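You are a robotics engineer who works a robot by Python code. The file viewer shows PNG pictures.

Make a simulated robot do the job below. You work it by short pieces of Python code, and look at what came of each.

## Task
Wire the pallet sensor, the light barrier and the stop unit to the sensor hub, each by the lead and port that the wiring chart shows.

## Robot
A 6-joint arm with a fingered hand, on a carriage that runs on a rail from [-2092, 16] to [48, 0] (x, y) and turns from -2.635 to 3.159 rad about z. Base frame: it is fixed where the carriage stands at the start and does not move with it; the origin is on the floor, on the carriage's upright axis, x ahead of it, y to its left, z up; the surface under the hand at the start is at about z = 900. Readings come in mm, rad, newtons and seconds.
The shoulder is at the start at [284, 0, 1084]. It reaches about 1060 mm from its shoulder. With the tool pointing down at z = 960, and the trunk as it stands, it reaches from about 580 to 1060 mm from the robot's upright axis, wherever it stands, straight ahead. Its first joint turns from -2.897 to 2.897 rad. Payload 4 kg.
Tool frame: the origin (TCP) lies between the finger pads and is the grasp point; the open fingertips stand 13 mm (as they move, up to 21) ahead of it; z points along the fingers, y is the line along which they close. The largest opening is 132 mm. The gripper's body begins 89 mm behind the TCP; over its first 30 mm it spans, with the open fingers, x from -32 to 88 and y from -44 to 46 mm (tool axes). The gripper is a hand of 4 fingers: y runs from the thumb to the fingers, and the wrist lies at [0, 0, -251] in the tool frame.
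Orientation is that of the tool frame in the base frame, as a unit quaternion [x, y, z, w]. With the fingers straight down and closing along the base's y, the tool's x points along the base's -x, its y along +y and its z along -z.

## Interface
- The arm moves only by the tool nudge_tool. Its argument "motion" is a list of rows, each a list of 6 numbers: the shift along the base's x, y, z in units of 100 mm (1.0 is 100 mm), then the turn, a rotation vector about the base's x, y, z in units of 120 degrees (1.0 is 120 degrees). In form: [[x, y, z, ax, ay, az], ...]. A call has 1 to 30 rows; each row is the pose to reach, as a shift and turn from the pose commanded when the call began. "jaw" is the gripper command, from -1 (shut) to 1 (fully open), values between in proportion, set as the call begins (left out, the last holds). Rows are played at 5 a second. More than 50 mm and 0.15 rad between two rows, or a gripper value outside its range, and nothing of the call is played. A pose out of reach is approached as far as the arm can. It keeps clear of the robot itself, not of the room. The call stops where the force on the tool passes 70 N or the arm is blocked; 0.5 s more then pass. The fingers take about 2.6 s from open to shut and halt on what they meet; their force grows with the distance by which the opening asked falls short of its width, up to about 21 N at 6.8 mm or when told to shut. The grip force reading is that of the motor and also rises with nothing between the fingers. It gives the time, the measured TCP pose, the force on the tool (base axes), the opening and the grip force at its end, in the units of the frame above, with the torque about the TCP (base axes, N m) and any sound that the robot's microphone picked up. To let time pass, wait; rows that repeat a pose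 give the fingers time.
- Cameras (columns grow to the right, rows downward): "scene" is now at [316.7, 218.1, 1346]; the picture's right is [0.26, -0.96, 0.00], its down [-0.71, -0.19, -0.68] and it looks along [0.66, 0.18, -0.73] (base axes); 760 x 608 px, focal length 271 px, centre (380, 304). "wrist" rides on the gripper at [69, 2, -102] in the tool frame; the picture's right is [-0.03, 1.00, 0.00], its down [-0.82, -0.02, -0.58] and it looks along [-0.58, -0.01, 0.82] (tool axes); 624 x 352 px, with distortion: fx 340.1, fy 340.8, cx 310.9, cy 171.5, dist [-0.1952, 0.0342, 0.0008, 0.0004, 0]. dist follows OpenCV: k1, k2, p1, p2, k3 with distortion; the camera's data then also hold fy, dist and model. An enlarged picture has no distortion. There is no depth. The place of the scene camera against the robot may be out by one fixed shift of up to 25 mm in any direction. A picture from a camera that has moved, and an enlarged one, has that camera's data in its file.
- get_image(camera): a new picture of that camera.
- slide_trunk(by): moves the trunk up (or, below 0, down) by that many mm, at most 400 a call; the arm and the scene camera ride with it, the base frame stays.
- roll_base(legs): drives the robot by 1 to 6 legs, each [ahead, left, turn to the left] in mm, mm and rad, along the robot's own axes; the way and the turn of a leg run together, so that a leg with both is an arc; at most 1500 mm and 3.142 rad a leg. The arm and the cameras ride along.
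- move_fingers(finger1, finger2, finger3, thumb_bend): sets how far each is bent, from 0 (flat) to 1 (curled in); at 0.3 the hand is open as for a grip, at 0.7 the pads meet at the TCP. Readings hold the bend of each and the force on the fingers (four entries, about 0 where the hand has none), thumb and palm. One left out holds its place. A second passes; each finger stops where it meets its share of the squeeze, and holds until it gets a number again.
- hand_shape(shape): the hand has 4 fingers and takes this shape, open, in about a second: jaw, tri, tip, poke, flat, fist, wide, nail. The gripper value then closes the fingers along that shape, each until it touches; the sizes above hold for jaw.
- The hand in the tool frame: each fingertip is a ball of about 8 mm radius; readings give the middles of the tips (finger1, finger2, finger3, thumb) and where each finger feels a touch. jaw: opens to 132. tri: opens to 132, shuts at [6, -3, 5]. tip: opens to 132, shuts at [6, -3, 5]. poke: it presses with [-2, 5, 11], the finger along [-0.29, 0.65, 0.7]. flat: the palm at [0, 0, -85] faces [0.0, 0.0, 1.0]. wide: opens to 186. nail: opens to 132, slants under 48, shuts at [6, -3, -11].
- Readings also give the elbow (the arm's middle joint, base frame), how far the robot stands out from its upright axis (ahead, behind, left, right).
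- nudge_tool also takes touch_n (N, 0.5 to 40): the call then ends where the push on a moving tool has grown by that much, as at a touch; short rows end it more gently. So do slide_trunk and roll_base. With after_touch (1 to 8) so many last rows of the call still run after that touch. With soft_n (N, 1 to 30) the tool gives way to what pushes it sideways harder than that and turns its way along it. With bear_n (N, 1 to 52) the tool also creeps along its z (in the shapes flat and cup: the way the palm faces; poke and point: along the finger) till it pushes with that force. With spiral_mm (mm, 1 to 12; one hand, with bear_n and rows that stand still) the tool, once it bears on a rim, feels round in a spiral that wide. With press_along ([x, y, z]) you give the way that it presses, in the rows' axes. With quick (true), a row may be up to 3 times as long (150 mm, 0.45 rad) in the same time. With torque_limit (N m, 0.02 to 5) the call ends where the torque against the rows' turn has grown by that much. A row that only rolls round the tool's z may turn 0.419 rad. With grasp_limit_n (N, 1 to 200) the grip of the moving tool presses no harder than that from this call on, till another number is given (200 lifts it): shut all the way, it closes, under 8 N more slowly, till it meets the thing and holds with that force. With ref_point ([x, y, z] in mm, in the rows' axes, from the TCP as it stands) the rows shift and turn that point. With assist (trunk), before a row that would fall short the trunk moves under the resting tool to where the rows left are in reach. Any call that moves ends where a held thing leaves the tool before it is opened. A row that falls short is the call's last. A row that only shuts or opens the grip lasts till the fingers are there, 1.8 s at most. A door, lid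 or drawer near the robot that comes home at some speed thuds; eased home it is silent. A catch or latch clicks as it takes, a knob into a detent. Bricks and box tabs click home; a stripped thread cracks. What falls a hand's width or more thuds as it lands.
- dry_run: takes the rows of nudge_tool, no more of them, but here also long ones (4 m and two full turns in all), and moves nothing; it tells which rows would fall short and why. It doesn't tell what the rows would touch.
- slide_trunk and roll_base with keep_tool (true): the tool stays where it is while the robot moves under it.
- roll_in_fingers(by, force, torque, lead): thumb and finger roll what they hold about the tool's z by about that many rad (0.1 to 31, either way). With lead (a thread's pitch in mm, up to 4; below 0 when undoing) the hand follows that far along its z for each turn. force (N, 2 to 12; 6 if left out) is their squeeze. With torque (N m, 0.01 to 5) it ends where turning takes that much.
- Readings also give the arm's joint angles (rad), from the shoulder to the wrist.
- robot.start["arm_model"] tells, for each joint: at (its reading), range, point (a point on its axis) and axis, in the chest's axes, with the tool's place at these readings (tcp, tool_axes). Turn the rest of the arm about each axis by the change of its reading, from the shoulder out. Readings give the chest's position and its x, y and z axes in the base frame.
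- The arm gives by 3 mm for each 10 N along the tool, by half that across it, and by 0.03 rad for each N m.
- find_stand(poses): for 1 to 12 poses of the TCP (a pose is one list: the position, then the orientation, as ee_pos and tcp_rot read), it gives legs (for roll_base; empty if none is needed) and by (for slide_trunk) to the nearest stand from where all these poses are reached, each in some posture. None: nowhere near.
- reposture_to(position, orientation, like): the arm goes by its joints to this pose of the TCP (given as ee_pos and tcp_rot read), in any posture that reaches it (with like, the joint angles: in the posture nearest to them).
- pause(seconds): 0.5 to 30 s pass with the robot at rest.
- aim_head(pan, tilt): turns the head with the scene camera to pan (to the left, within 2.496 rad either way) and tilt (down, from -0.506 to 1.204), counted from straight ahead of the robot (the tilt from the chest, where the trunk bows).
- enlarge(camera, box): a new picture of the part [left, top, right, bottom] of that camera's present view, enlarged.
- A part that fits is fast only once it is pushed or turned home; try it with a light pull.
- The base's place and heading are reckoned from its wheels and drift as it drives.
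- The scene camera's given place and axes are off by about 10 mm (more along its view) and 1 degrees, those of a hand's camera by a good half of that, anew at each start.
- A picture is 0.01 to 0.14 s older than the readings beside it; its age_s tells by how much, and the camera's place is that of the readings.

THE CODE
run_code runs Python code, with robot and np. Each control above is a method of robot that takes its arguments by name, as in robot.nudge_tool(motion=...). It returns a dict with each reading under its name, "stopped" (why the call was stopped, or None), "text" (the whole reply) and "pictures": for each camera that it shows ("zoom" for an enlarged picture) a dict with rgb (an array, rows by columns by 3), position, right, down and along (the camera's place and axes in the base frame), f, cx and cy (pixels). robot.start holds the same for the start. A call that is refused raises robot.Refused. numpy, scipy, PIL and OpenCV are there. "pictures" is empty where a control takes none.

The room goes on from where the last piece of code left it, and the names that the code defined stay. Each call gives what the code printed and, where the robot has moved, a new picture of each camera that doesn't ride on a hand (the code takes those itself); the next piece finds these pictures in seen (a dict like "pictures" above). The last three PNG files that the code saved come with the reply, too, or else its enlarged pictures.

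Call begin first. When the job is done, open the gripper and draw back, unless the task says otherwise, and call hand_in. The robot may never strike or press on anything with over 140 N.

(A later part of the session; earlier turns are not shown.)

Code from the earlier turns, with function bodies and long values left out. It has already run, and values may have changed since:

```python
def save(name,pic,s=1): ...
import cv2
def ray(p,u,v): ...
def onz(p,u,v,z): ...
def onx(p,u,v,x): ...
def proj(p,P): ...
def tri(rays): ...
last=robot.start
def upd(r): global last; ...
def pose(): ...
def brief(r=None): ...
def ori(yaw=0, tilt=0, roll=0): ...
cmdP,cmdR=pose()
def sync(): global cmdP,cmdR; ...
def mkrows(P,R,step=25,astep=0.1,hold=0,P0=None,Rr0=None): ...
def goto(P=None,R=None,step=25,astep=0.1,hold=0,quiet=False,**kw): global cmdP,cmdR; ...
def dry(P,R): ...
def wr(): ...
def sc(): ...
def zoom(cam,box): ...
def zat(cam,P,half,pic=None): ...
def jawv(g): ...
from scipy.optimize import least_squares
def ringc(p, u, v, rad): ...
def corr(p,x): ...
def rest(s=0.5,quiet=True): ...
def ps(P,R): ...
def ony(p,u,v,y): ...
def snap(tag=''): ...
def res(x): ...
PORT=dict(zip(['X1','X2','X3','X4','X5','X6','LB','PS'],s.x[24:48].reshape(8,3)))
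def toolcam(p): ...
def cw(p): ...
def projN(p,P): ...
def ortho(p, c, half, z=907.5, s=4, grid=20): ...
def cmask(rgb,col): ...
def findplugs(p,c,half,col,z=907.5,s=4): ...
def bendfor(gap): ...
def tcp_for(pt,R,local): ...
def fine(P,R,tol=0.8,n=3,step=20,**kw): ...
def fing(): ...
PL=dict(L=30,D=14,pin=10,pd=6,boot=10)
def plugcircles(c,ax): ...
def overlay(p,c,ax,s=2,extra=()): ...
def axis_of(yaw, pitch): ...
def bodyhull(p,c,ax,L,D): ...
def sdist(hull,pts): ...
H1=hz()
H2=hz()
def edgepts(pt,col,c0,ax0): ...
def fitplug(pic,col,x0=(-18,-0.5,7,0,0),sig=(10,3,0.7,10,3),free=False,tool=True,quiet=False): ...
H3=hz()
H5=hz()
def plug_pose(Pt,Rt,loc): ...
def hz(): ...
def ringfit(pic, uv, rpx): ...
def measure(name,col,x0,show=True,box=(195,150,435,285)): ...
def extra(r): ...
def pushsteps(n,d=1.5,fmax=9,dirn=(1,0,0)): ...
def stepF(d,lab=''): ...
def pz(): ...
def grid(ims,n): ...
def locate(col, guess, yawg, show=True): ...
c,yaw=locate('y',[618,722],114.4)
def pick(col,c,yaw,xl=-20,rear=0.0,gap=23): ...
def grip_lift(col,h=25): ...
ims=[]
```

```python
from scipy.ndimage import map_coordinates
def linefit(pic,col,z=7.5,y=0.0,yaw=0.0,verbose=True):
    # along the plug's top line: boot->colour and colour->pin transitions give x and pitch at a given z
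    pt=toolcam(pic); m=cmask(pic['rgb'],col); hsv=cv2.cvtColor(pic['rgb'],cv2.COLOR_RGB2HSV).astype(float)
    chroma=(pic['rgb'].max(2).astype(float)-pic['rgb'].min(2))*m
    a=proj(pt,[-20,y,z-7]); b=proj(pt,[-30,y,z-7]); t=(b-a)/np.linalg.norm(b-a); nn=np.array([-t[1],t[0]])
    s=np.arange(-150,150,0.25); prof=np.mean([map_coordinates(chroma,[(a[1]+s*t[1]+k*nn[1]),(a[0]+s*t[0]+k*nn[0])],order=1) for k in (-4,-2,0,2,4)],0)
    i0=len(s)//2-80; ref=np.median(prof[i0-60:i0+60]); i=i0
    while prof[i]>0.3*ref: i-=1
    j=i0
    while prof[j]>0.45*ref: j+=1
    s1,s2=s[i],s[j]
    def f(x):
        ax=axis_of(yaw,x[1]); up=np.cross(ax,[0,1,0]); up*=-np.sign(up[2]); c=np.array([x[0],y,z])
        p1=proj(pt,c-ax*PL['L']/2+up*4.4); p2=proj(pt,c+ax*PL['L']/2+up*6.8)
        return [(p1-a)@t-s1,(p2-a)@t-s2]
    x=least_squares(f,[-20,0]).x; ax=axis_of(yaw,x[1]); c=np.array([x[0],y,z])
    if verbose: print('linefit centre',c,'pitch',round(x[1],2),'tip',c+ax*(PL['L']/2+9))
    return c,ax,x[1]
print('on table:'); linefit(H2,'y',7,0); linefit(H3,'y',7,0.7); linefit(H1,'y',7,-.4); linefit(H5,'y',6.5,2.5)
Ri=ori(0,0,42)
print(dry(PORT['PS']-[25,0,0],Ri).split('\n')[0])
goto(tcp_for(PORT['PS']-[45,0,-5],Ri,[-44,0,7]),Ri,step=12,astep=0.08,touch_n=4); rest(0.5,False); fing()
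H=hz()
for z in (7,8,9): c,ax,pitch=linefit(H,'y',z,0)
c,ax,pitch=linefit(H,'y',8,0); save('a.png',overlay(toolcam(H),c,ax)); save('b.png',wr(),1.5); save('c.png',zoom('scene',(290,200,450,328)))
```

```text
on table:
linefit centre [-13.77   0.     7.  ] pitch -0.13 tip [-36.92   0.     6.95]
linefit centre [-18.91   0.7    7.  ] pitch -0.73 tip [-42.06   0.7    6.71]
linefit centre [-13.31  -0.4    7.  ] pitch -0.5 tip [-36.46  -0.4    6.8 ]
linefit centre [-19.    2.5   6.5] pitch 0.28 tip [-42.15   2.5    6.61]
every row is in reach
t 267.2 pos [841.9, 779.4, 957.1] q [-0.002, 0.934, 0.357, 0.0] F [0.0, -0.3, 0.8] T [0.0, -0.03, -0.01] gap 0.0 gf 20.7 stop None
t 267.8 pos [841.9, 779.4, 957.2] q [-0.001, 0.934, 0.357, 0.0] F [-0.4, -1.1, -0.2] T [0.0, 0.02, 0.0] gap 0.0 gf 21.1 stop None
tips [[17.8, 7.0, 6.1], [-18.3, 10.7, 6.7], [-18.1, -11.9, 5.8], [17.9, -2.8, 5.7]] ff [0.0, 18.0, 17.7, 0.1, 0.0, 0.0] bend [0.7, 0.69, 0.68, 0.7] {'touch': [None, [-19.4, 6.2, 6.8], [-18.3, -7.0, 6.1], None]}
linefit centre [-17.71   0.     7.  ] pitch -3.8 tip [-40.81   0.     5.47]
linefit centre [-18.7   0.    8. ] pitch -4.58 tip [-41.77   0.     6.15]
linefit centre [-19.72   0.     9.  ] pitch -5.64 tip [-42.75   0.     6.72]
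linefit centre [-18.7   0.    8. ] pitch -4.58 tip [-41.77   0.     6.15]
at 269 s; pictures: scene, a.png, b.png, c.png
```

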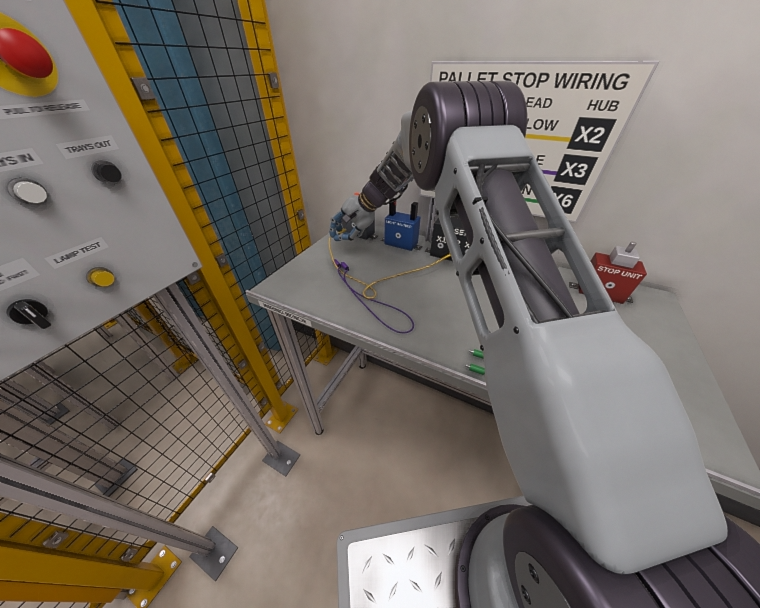

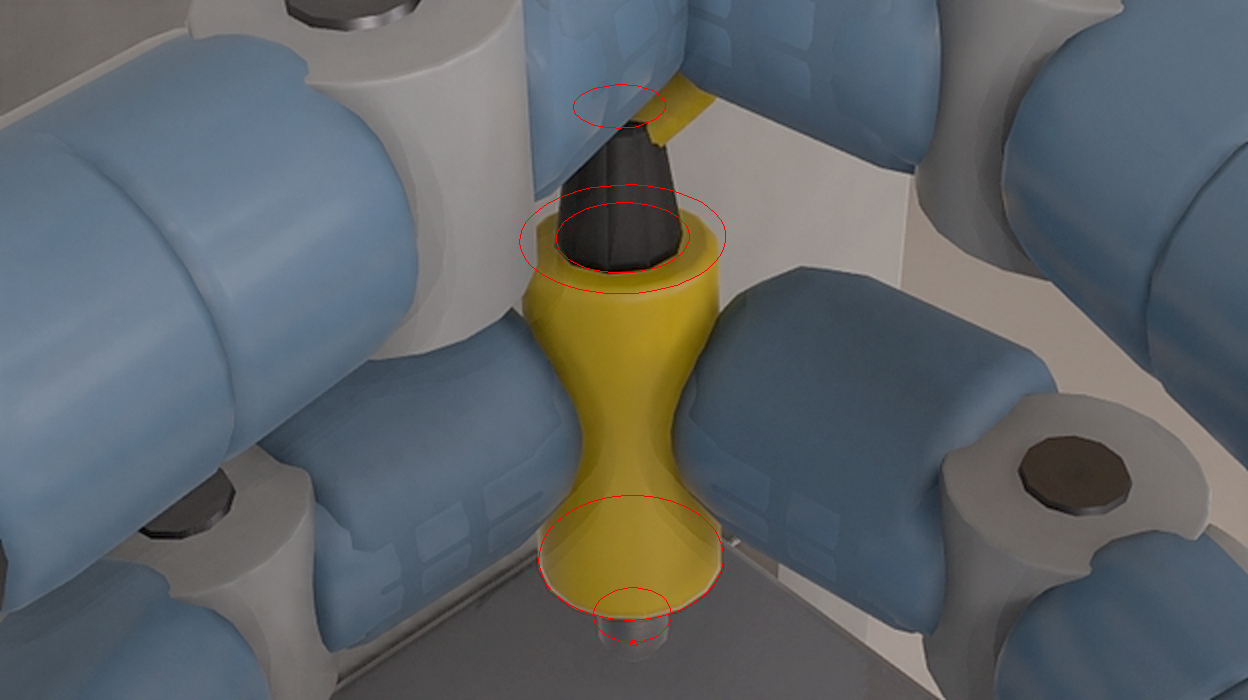

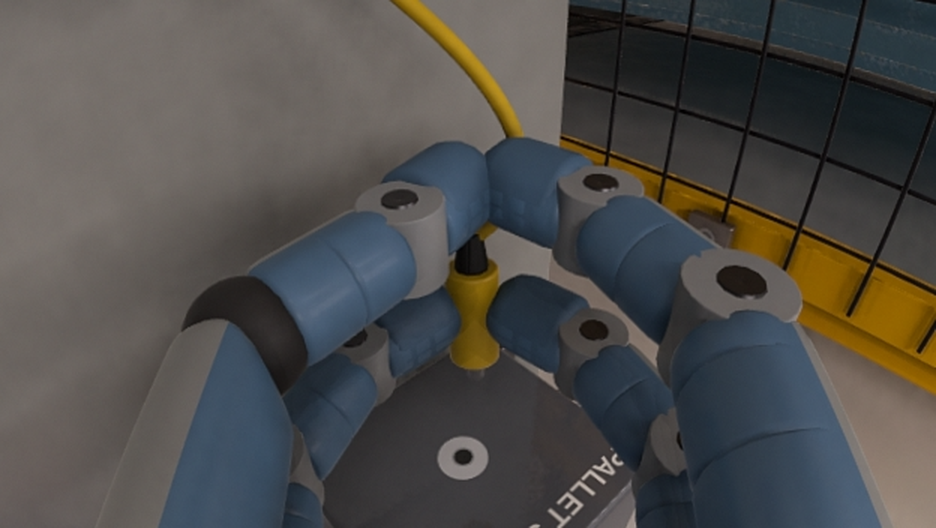

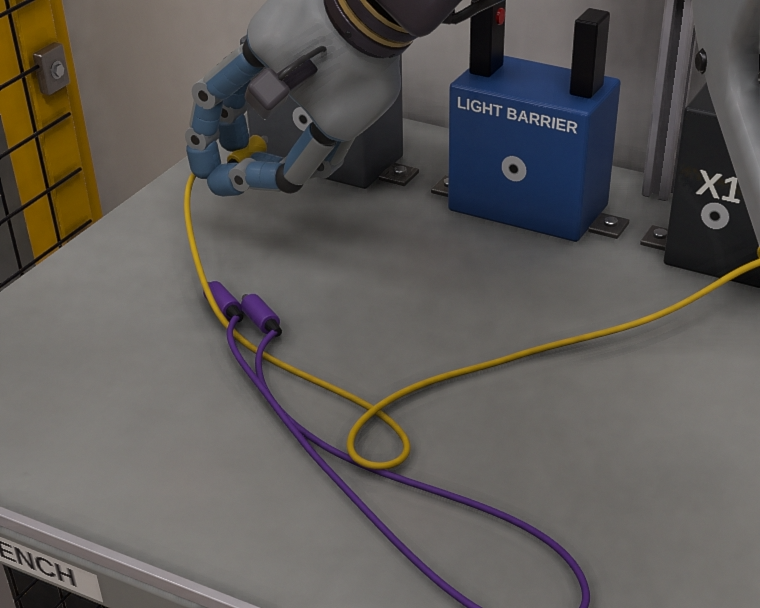

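```python
def fullfit(pic,col,x0,sig=(10,3,4,8,12),show=None,it=3):
    pt=toolcam(pic); rgb=pic['rgb'].astype(np.float32); x=np.array(x0,float); x0=x.copy()
    ch={'y':(rgb[...,0]+rgb[...,1])/2-rgb[...,2],'g':rgb[...,1]-(rgb[...,0]+rgb[...,2])/2,'p':(rgb[...,0]+rgb[...,2])/2-rgb[...,1]}[col]
    h=cv2.cvtColor(pic['rgb'],cv2.COLOR_RGB2HSV); fin=((h[...,0]>95)&(h[...,0]<115)&(h[...,1]>60)).astype(np.uint8)
    fin=cv2.morphologyEx(fin,cv2.MORPH_OPEN,np.ones((5,5),np.uint8)); fin=cv2.dilate(fin,np.ones((9,9),np.uint8))
    t=np.radians
    def model(x):
        ax=axis_of(x[3],x[4]); c=x[:3]; v=c-pt['position']; side=np.cross(ax,v); side/=np.linalg.norm(side); up=np.cross(side,ax); up*=-np.sign(up@v)
        P=[];N=[];R=PL['D']/2;L=PL['L']
        for sg in (1,-1):
            for s_ in np.linspace(-L/2+1.5,L/2-1,16): P.append(c+ax*s_+sg*R*(side*0.9987+up*0.05)); N.append(sg*side)
        for a in np.r_[-70:-29:8,-6:7:6,30:71:8]: n=up*np.cos(t(a))+side*np.sin(t(a)); P.append(c+ax*L/2+n*(R-0.2)); N.append(n+ax*0.9*np.cos(t(a)))
        for a in np.arange(-60,61,10): n=up*np.cos(t(a))+side*np.sin(t(a)); P.append(c-ax*L/2+n*4.4); N.append(-n)
        P=np.array(P);N=np.array(N); uv=np.c_[projN(pt,P)]; n2=np.c_[projN(pt,P+N*0.1)]-uv; return uv,n2/np.linalg.norm(n2,axis=1)[:,None]
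    for k in range(it):
        uv,n=model(x); w=(14,8,5)[min(k,2)]; s=np.arange(-w,w+.1,0.25); E=[];I=[]
        for i in range(len(uv)):
            q=uv[i]+s[:,None]*n[i]; pr=map_coordinates(ch,[q[:,1],q[:,0]],order=1); g=-np.gradient(np.convolve(pr,np.ones(7)/7,'same')); g[:5]=0; g[-5:]=0
            j=np.argmax(g); e=q[j]; ins=pr[max(j-12,0)]; out=pr[min(j+12,len(s)-1)]
            if not(0<=e[1]<ch.shape[0] and 0<=e[0]<ch.shape[1]) or fin[int(e[1]),int(e[0])] or ins<12 or out>0.5*ins: continue
            E.append(e); I.append(i)
        E=np.array(E)
        def f(x):
            u2,_=model(x); return np.r_[((u2[I]-E)*n[I]).sum(1)/0.8,(x-x0)/np.array(sig)]
        r=least_squares(f,x,loss='cauchy',f_scale=1.0); x=r.x
    ax=axis_of(x[3],x[4]); tip=x[:3]+ax*(PL['L']/2+9)
    print('full',x,'n',len(I),'med',round(float(np.median(np.abs(r.fun[:-5])))*0.8,2),'tip',tip)
    im=overlay(pt,x[:3],ax)
    for a in E: cv2.circle(im,(int(a[0]*2+1),int(a[1]*2+1)),2,(0,255,255),-1)
    return x,ax,tip,im
for Hh,g in ((H2,(-14,0,7,0,0)),(H3,(-19,.7,7,0,0)),(H1,(-14,-.4,7,0,0)),(H5,(-19.5,2.4,7,0,0))): fullfit(Hh,'y',g)
x,ax,tip,im=fullfit(H,'y',(-20.5,0,10,0,-6)); save('a.png',im)
x,ax,tip,im=fullfit(zoom('wrist',(240,160,390,256)),'y',(-20.5,0,10,0,-6)); save('b.png',im)
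```

```text
full [-14.28  -0.04   7.56   0.27  -0.31] n 60 med 0.24 tip [-37.43   0.07   7.44]
full [-18.8    0.67   6.91   0.26  -0.27] n 60 med 0.25 tip [-41.95   0.77   6.8 ]
full [-14.94  -0.48   8.75   0.55  -1.62] n 46 med 0.27 tip [-38.08  -0.26   8.09]
full [-19.74   2.42   7.19  -0.05  -0.33] n 46 med 0.25 tip [-42.89   2.4    7.05]
full [-21.13  -0.17  10.41   0.45  -6.64] n 38 med 0.37 tip [-44.12   0.01   7.73]
full [-21.13  -0.16  10.38   0.44  -6.72] n 38 med 0.29 tip [-44.12   0.02   7.67]
at 271 s; pictures: a.png, b.png
```

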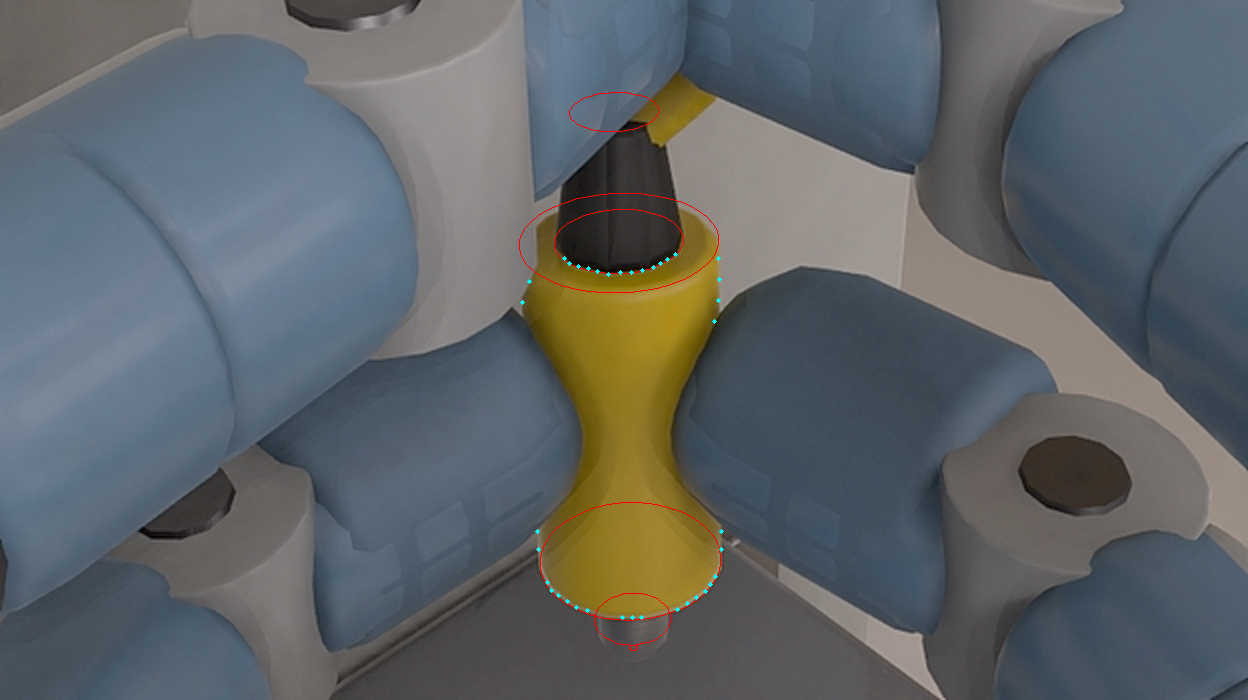

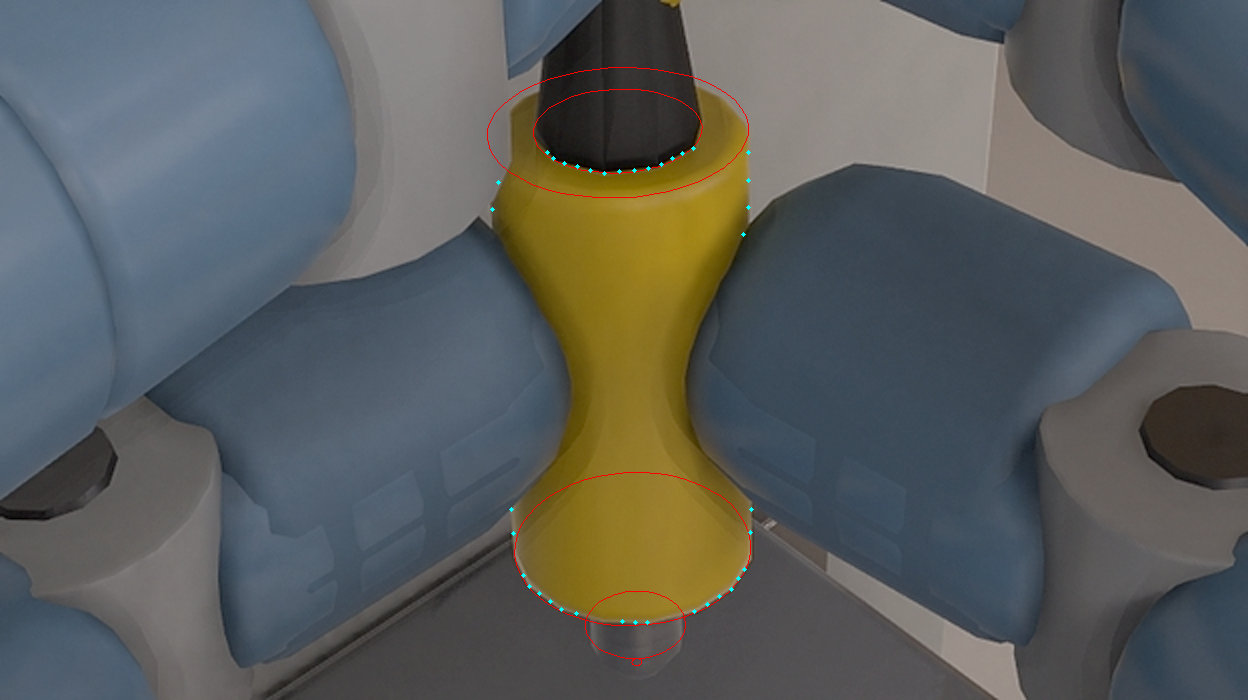

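```python
def measure(name,col,x0,show=True,box=(195,150,435,285)):
    rest(0.5); H=zoom('wrist',box); x,ax,tip,im=fullfit(H,col,x0)
    pt=toolcam(H); P,R=pose(); pl=R.inv().apply(PORT[name]-P)
    uv=proj(pt,pl); px=pt['f']/((pl-pt['position'])@pt['along'])
    c=ringc(H,uv[0],uv[1],9*px)
    n=R.inv().apply([1,0,0]); out=None
    if c is not None:
        o,d=ray(pt,*c); pm=o+d*((pl-o)@n)/(d@n); out=R.apply(pm-tip)
        cv2.circle(im,(int(c[0]*2),int(c[1]*2)),3,(0,255,0),-1)
    cv2.circle(im,(int(uv[0]*2),int(uv[1]*2)),3,(255,0,255),1)
    print('port-tip by model',R.apply(pl-tip),'by picture',out,'plug axis',R.apply(ax))
    if show: save('a.png',im)
    return x,ax,tip,out
Ri=ori(-0.3,-3,41)
print(dry(tcp_for(PORT['PS']+[18,0,0],Ri,tip),Ri).split('\n')[0])
fine(tcp_for(PORT['PS']-[16,0,0],Ri,tip),Ri,step=8,touch_n=4)
x,ax,tip,off=measure('PS','y',x); print(last['joint angles']); save('b.png',zoom('scene',(310,160,430,256)))
```

```text
every row is in reach
t 277.9 pos [872.1, 777.2, 954.2] q [-0.009, 0.937, 0.348, -0.022] F [-0.2, -0.2, -0.8] T [-0.02, 0.04, -0.02] gap 0.0 gf 4.5 stop None
full [-21.44   0.08  11.69   0.47  -6.87] n 40 med 0.29 tip [-44.42   0.27   8.92]
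port-tip by model [16.22 -1.97  0.18] by picture [16.22 -2.18  0.36] plug axis [ 1.   -0.04  0.06]
[-0.023, 1.077, 0.0, 0.885, 0.771, 0.913, -1.358]
at 280 s; pictures: scene, a.png, b.png
```

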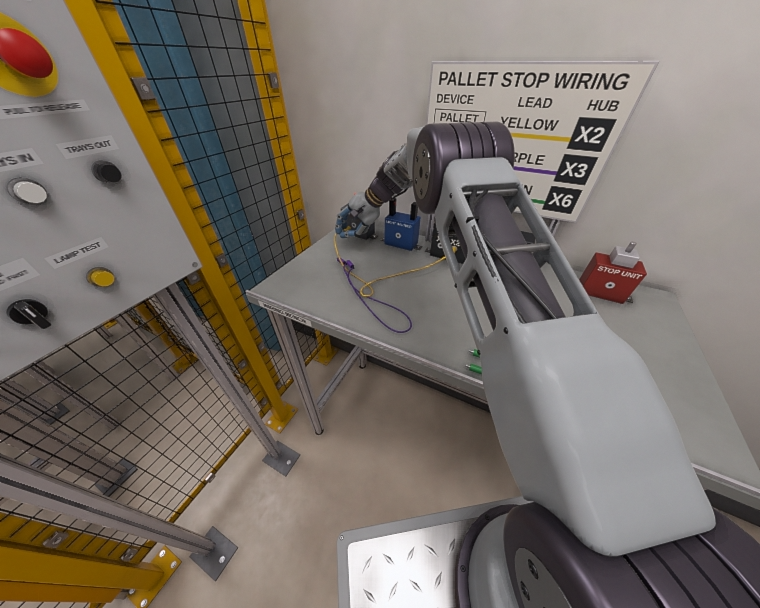

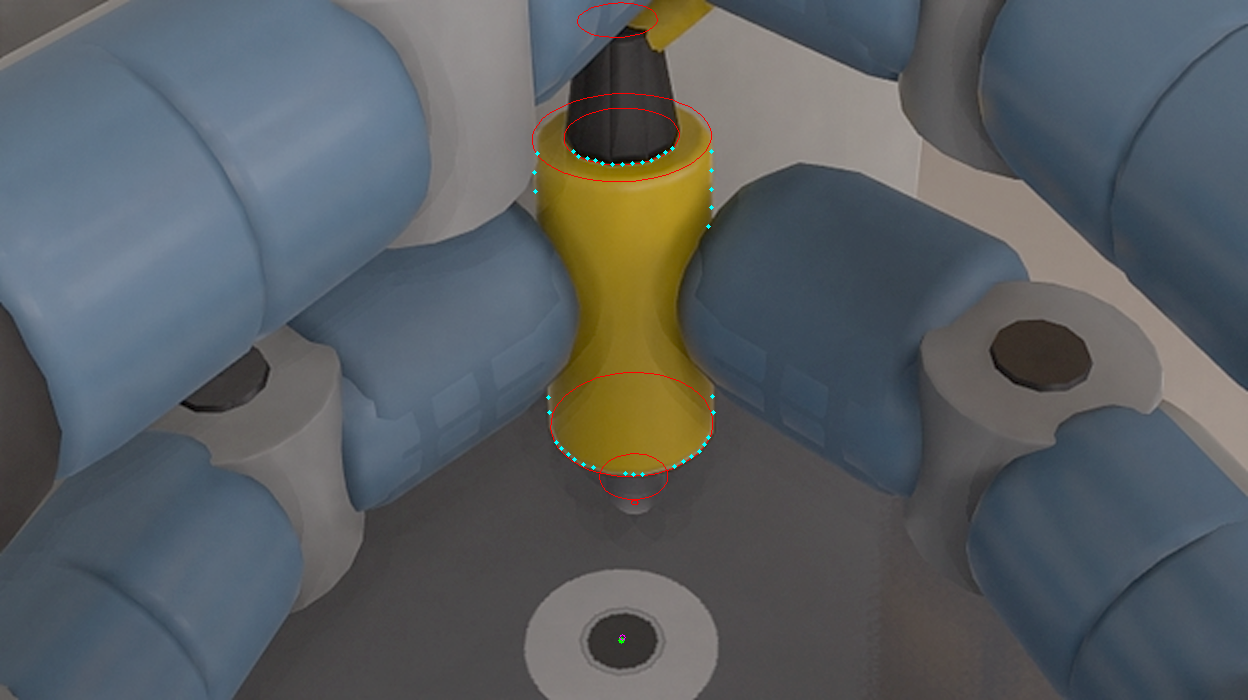

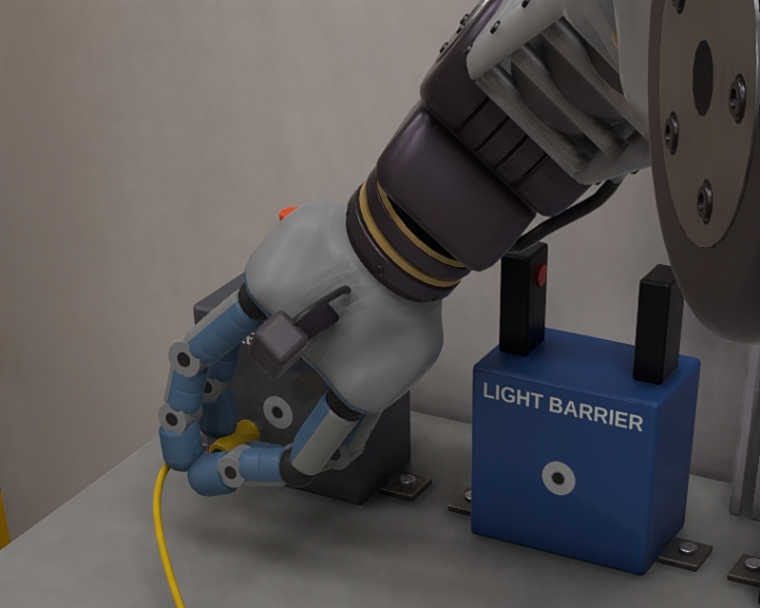

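```python
fing()
goto([835,740,950],ori(0,0,25),step=12,astep=0.08); 
print(dry([825,680,914],ori(0)).split('\n')[0], dry([815,710,914],ori(0)).split('\n')[0], dry([800,730,914],ori(0)).split('\n')[0],dry([820,730,914],ori(0,0,5)).split('\n')[0])
Sz=zoom('scene',(290,200,450,328)); save('a.png',ortho(Sz,[790,680],150,z=897,s=3,grid=50)[0]); save('b.png',Sz); fing()
```

```text
tips [[17.8, 7.6, 6.4], [-17.9, 10.4, 5.4], [-17.9, -11.5, 6.7], [17.9, -2.8, 5.7]] ff [0.0, 5.0, 4.9, 0.0, 0.1, 0.1] bend [0.69, 0.68, 0.67, 0.7] {'touch': [None, [-19.1, 5.9, 7.5], [-19.7, -7.2, 8.5], None]}
t 283.2 pos [834.5, 740.4, 951.5] q [-0.002, 0.976, 0.216, -0.002] F [-1.1, -0.1, -0.9] T [0.02, -0.04, 0.03] gap 0.0 gf 5.3 stop None
every row is in reach every row is in reach every row is in reach every row is in reach
tips [[18.4, 9.1, 7.4], [-17.9, 10.4, 5.4], [-17.9, -11.5, 6.7], [17.9, -2.8, 5.7]] ff [0.0, 4.8, 4.5, 0.0, 0.0, 0.0] bend [0.69, 0.68, 0.67, 0.7] {'touch': [None, [-18.7, 5.7, 7.7], [-19.6, -7.0, 9.5], None]}
at 284 s; pictures: scene, a.png, b.png
```

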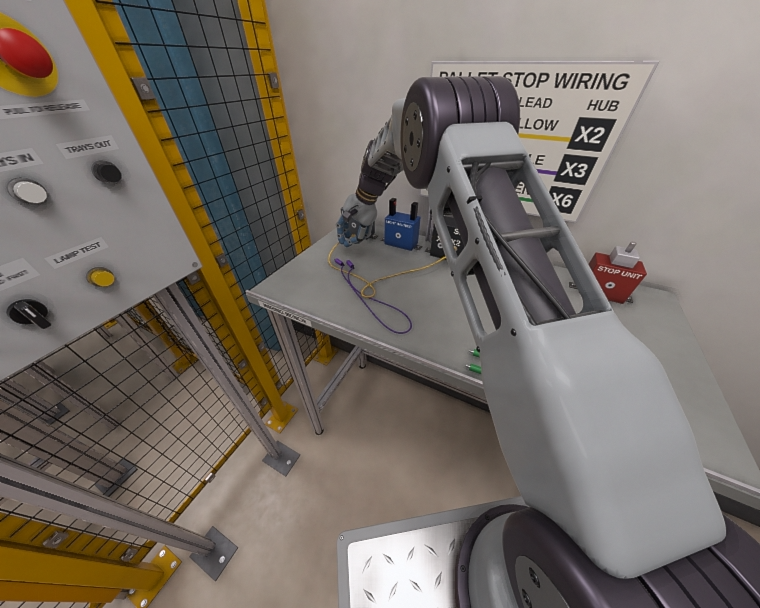

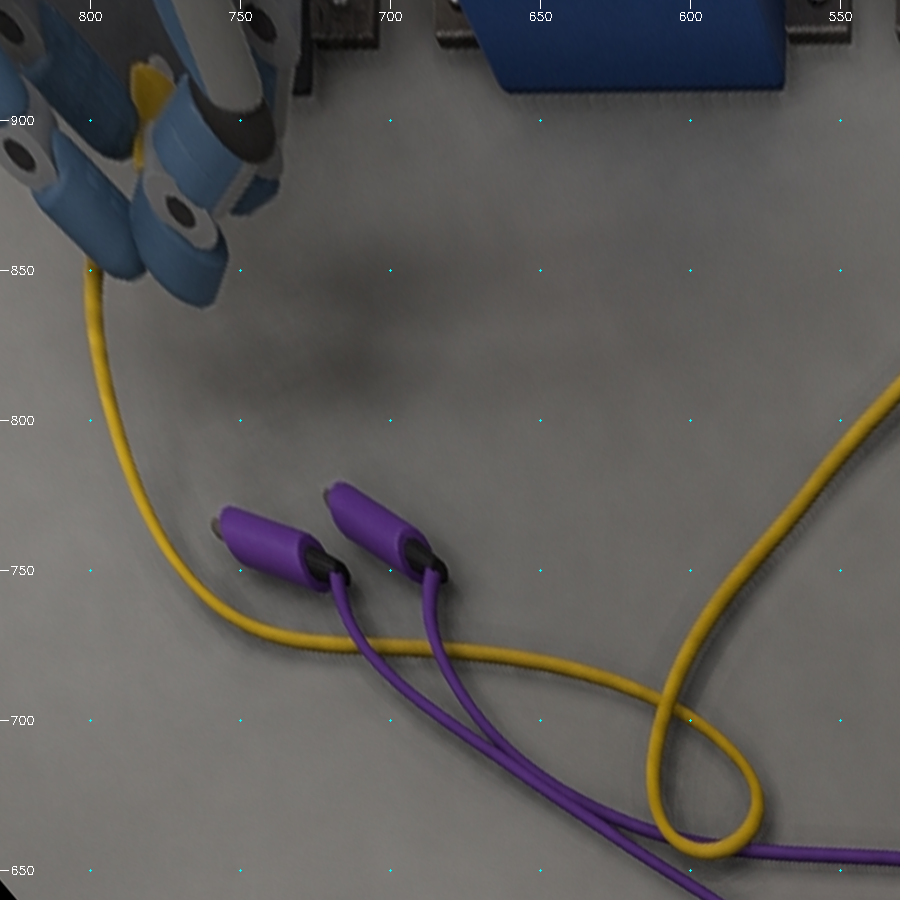

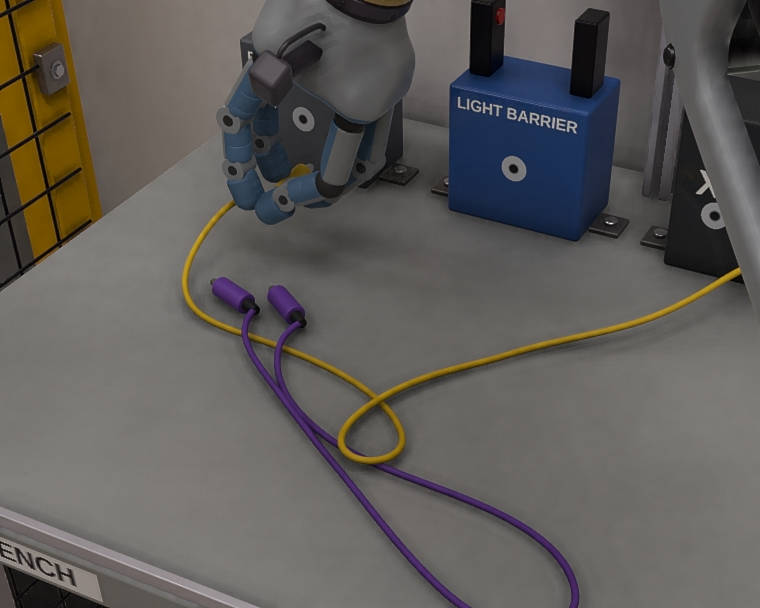

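```python
print(dry([850,685,914],ori(0)).split('\n')[0])
goto([850,685,935],ori(0),step=10,astep=0.08)
upd(robot.move_fingers(finger1=0.2,thumb_bend=0.2)); fing()
goto(cmdP+[0,0,-10],step=3,quiet=True)
r=goto(cmdP+[0,0,-14],step=1,touch_n=2.5); fing()
x,ax,tip,im=fullfit(hz(),'y',(-21,0,11,0,-5)); save('a.png',im); save('b.png',wr(),1.5)
```

```text
every row is in reach
t 287.2 pos [851.1, 685.7, 935.9] q [-0.001, 1.0, -0.003, -0.002] F [1.0, 0.7, 0.5] T [0.03, 0.0, -0.01] gap 0.0 gf 4.7 stop None
tips [[18.1, 46.1, 11.1], [-17.4, 6.4, 3.7], [-17.6, -6.8, 4.2], [17.9, -63.3, 7.9]] ff [0.0, 0.0, 0.0, 0.1, 0.0, 0.0] bend [0.46, 0.71, 0.71, 0.36] {}
t 290.9 pos [850.6, 686.8, 926.3] q [-0.001, 1.0, -0.003, -0.001] F [-0.7, -0.2, 1.2] T [-0.02, -0.05, 0.02] gap 157.9 gf 0.1 stop stopped in row 4: the force on the tool changed by as much as was asked; the commanded pose now lies on the row's line, as far along as the tool got
tips [[18.2, 84.1, 0.6], [-18.1, 4.4, 4.4], [-17.6, -6.8, 4.2], [18.4, -88.5, -2.2]] ff [0.0, 0.0, 0.1, 0.1, 0.0, 0.1] bend [0.2, 0.72, 0.71, 0.29] {}
full [-24.2   -3.59  10.41   2.8   -2.3 ] n 5 med 0.33 tip [-47.31  -2.47   9.48]
at 291 s; pictures: scene, a.png, b.png
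```

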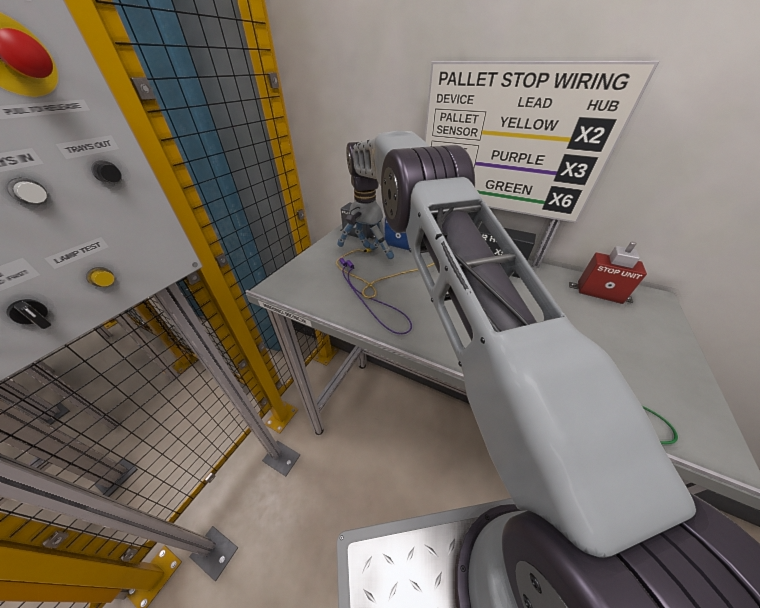

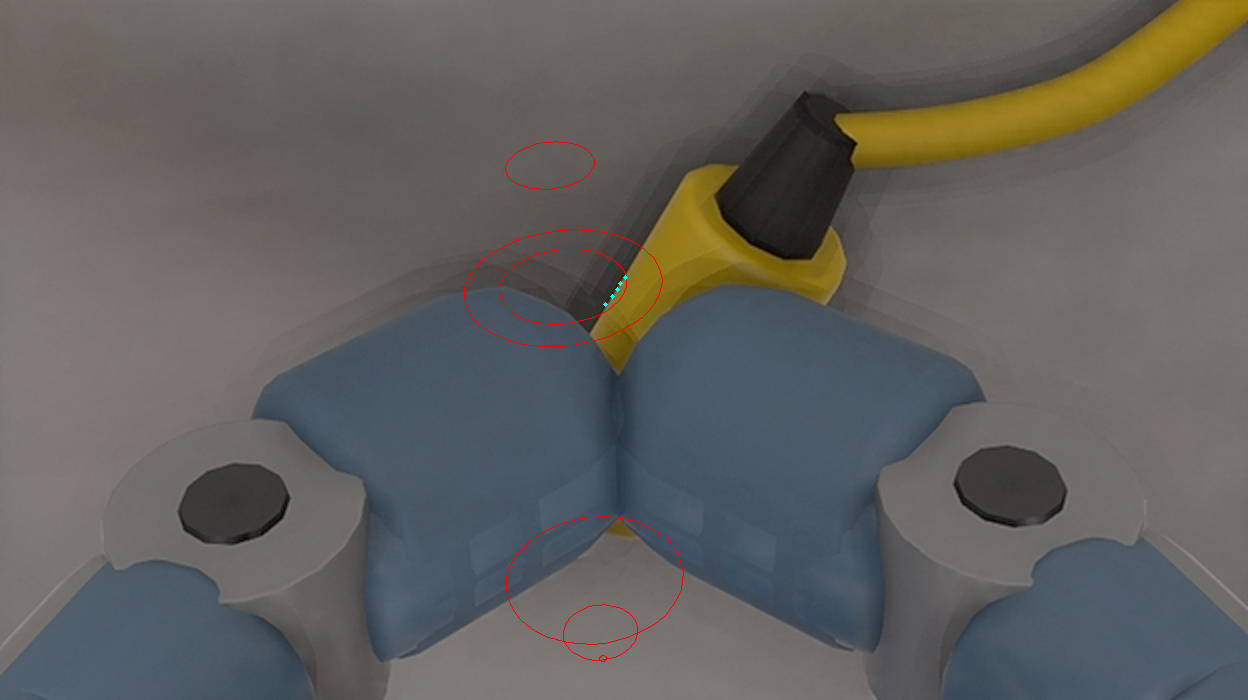

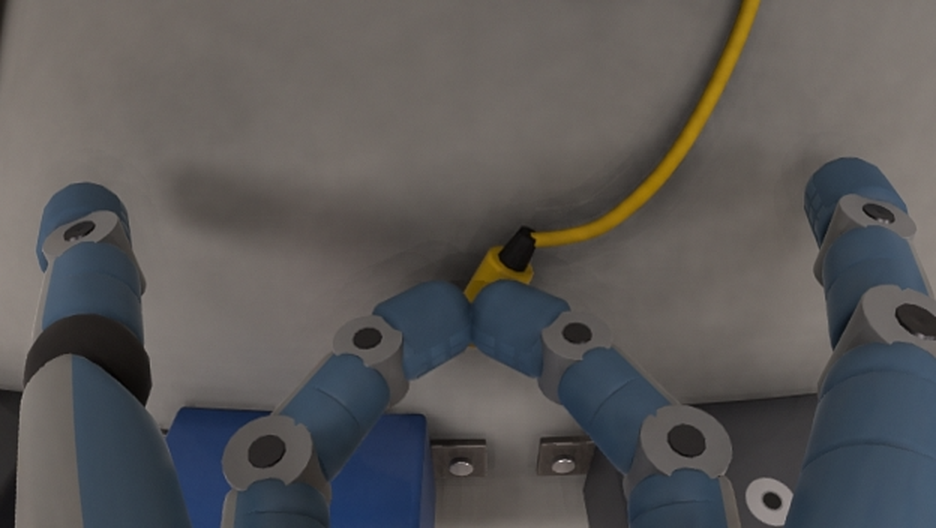

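```python
goto(cmdP+[0,0,25],step=8,quiet=True)
upd(robot.move_fingers(finger1=0.1,thumb_bend=0.1,finger2=bendfor(30),finger3=bendfor(30)))
Rg=ori(-27); goto(tcp_for([868,690,950],Rg,[-18,0,5]),Rg,step=10,hold=2)
c,yaw=locate('y',[868,691],-27); save('b.png',wr(),1.5)
print(dry(tcp_for([c[0],c[1],907],ori(yaw),[-20,0,7]),ori(yaw)).split('\n')[0])
```

```text
t 294.9 pos [850.0, 696.9, 954.1] q [0.232, 0.973, 0.0, 0.002] F [0.3, -0.6, -0.3] T [0.01, 0.05, 0.03] gap 177.6 gf 0.0 stop None
fit [-21.78   4.65  46.27  -0.01   0.22] rms px 0.79 tip [-44.93   4.65  46.36]
plug at [871.92 691.08 908.02] heading -26.83536910864458
every row is in reach
at 295 s; pictures: scene, a.png, b.png
```

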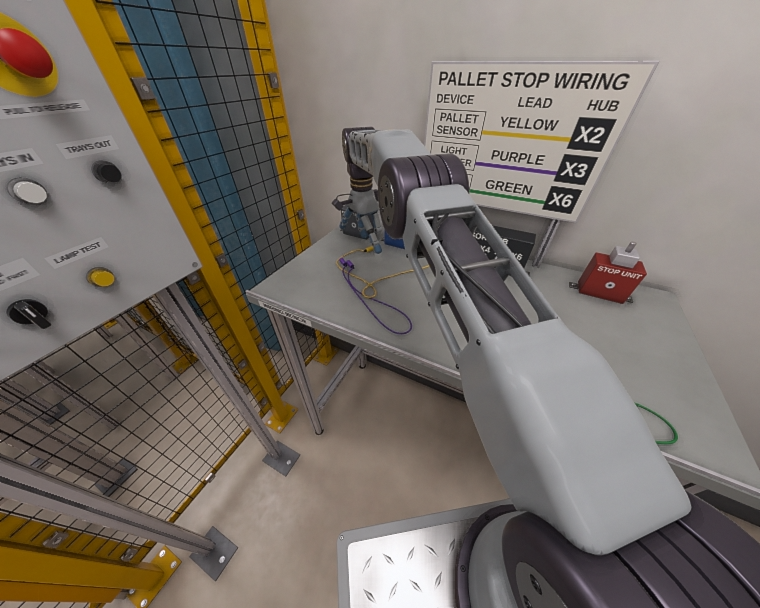

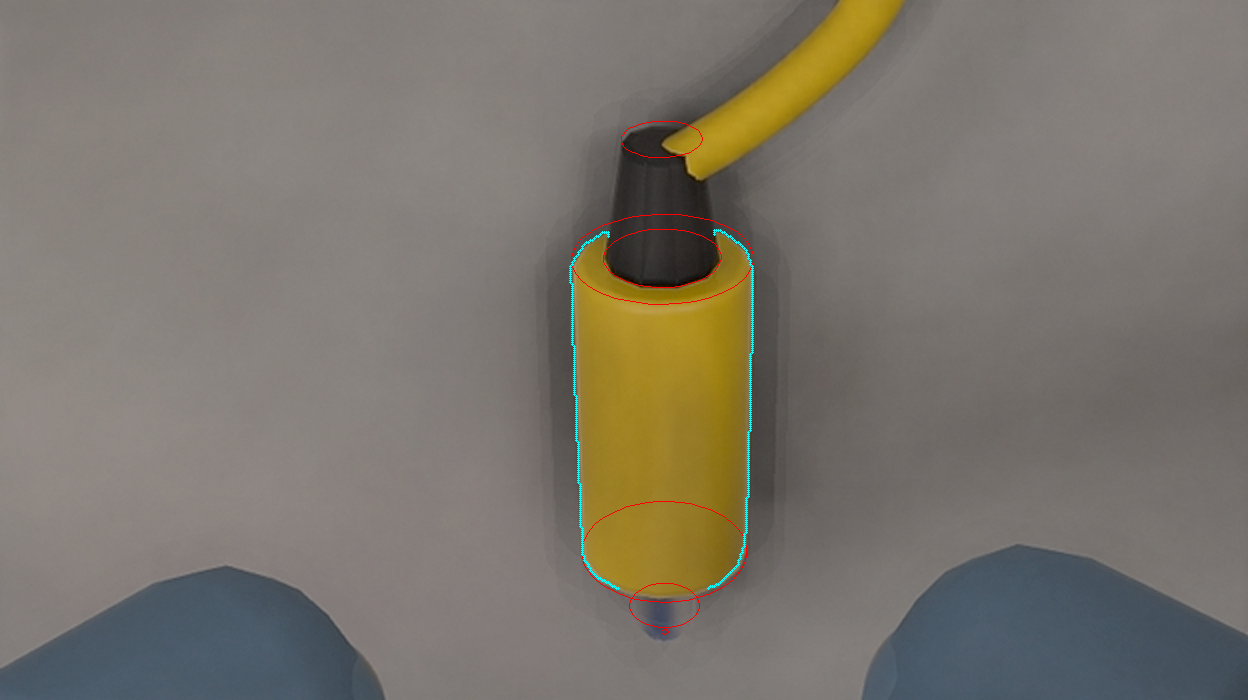

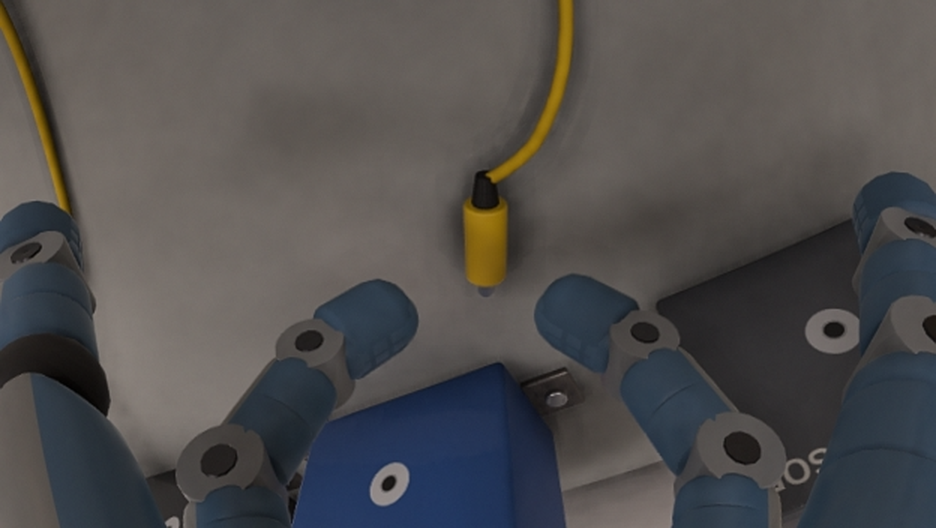

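```python
x=pick('y',c,yaw,xl=-19.5,rear=0.1,gap=21)
def press(F=4):
    for i in range(5):
        f=stepF([0,0,-0.8])
        if f[2]>F-0.7: break
press(4); fullfit(hz(),'y',(-19.5,0,6.5,0,0))
upd(robot.move_fingers(finger2=0.8,finger3=0.8)); rest(0.5,False); fing(); x,ax,tip,im1=fullfit(hz(),'y',(-19.5,0,6.5,0,0))
goto(cmdP+[0,0,12],step=3,hold=1); fing(); x,ax,tip,im2=fullfit(hz(),'y',x); save('a.png',np.vstack([im1,im2]),0.7)
```

```text
t 299.8 pos [854.5, 701.2, 924.1] q [0.231, 0.973, 0.0, 0.002] F [0.0, -0.5, -0.2] T [0.01, 0.0, 0.02] gap 177.6 gf 0.1 stop None
fit [-21.91   1.02  15.9   -0.05  -0.  ] rms px 1.23 tip [-45.06   1.    15.9 ]
t 303.6 pos [856.7, 700.8, 915.1] q [0.231, 0.973, 0.0, 0.002] F [0.4, -0.2, 0.8] T [0.0, -0.01, 0.0] gap 177.6 gf 0.4 stop stopped in row 10: the force on the tool changed by as much as was asked; the commanded pose now lies on the row's line, as far along as the tool got
fit [-19.22   0.52   7.    -0.09   0.  ] rms px 1.0 tip [-42.37   0.48   7.  ]
 [0, 0, -0.8] cmd [856.7 700.8 914.3] pos [857.8, 700.4, 913.9] F [-0.77  0.32  2.14] T [-0.06, -0.02, -0.04] ff [0.9, 2.8] []
 [0, 0, -0.8] cmd [856.7 700.8 913.5] pos [857.7, 700.2, 914.0] F [-0.56 -0.19  4.2 ] T [-0.07, -0.05, 0.0] ff [1.6, 2.8] []
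full [-18.96   0.16   7.6    0.03   0.34] n 57 med 0.2 tip [-42.11   0.17   7.74]
t 307.2 pos [856.7, 699.9, 913.1] q [0.232, 0.973, 0.0, 0.002] F [-0.8, -0.7, 0.1] T [-0.02, -0.04, 0.03] gap 177.7 gf 3.8 stop None
tips [[18.5, 95.7, -6.5], [-18.1, 14.2, 5.1], [-17.4, -12.5, 4.4], [17.9, -98.6, -7.8]] ff [0.0, 3.7, 3.7, 0.0, 0.0, 0.0] bend [0.1, 0.67, 0.68, 0.19] {'touch': [None, [-17.7, 7.1, 6.5], [-18.5, -6.1, 3.8], None]}
full [-19.13   1.26   5.87  -0.05   0.11] n 46 med 0.26 tip [-42.28   1.24   5.91]
t 308.5 pos [857.3, 699.5, 926.1] q [0.231, 0.973, 0.0, 0.002] F [-0.5, 0.2, 0.2] T [-0.02, 0.0, 0.01] gap 177.7 gf 3.4 stop None
tips [[18.5, 95.7, -6.5], [-18.1, 14.2, 5.1], [-17.4, -12.5, 4.4], [17.9, -98.6, -7.8]] ff [0.0, 3.5, 3.6, 0.1, 0.0, 0.0] bend [0.1, 0.67, 0.68, 0.19] {'touch': [None, [-17.6, 8.6, 5.3], [-17.9, -5.3, 4.9], None]}
full [-19.26   1.42   6.17  -0.01  -0.25] n 46 med 0.26 tip [-42.41   1.41   6.07]
at 308 s; pictures: scene, a.png
```

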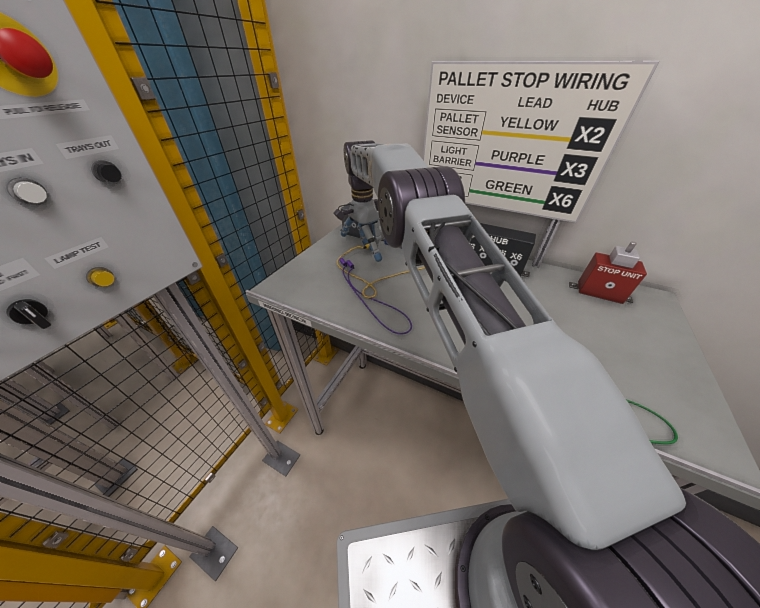

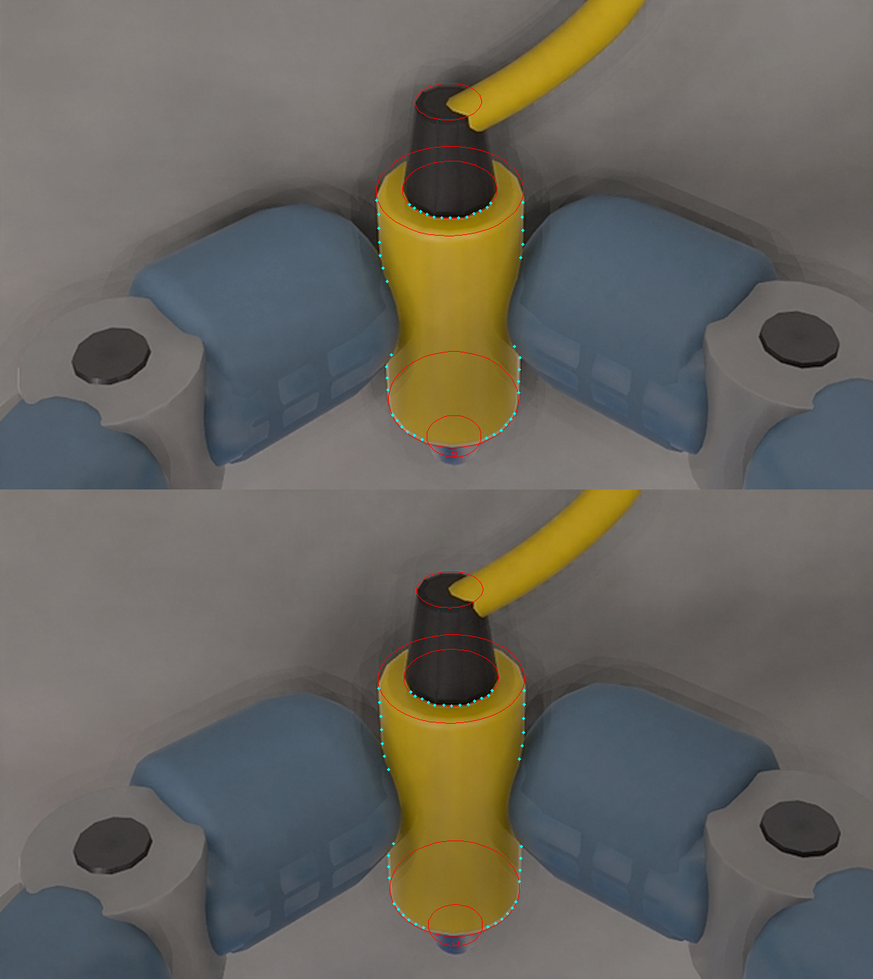

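```python
upd(robot.move_fingers(finger2=0.8,finger3=0.8)); 
upd(robot.move_fingers(finger1=bendfor(42),thumb_bend=bendfor(42))); rest(1.0); fing()
x,ax,tip,im=fullfit(hz(),'y',x)
assert min(last['finger forces'][1:3])>2
goto([845,725,955],ori(-10,0,20),step=12,astep=0.08)
Ri=ori(-0.3,0,41)
fine(tcp_for(PORT['PS']-[16,0,0],Ri,tip),Ri,step=10); fing()
x,ax,tip,off=measure('PS','y',x); save('b.png',zoom('scene',(310,160,430,256)))
```

```text
tips [[18.1, 53.4, 11.1], [-17.8, 13.3, 3.6], [-18.4, -11.4, 3.9], [18.4, -46.9, 10.4]] ff [0.0, 6.8, 7.1, 0.0, 0.1, 0.1] bend [0.42, 0.67, 0.69, 0.56] {'touch': [None, [-18.3, 8.8, 5.6], [-18.2, -6.4, 4.8], None]}
full [-19.23   1.56   6.36  -0.01  -0.18] n 44 med 0.27 tip [-42.38   1.55   6.29]
t 313.1 pos [844.9, 723.4, 953.4] q [0.086, 0.981, 0.174, 0.014] F [-0.1, -0.6, 0.3] T [-0.02, 0.01, -0.01] gap 85.3 gf 7.2 stop None
t 317.1 pos [873.4, 778.8, 950.5] q [0.003, 0.936, 0.352, -0.003] F [-0.2, -0.2, 0.0] T [0.04, 0.01, 0.04] gap 85.3 gf 6.3 stop None
tips [[18.1, 53.4, 11.1], [-17.8, 13.3, 3.6], [-18.4, -11.4, 3.9], [18.4, -46.9, 10.4]] ff [0.0, 5.9, 6.1, 0.0, 0.0, 0.1] bend [0.42, 0.68, 0.69, 0.56] {'touch': [None, [-19.1, 7.0, 5.0], [-18.3, -6.2, 5.5], None]}
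full [-19.74   1.28   8.25   1.78  -0.88] n 39 med 0.24 tip [-42.88   1.99   7.89]
port-tip by model [15.91 -2.47  1.01] by picture [15.91 -3.24  1.18] plug axis [1.   0.01 0.02]
at 318 s; pictures: scene, a.png, b.png
```

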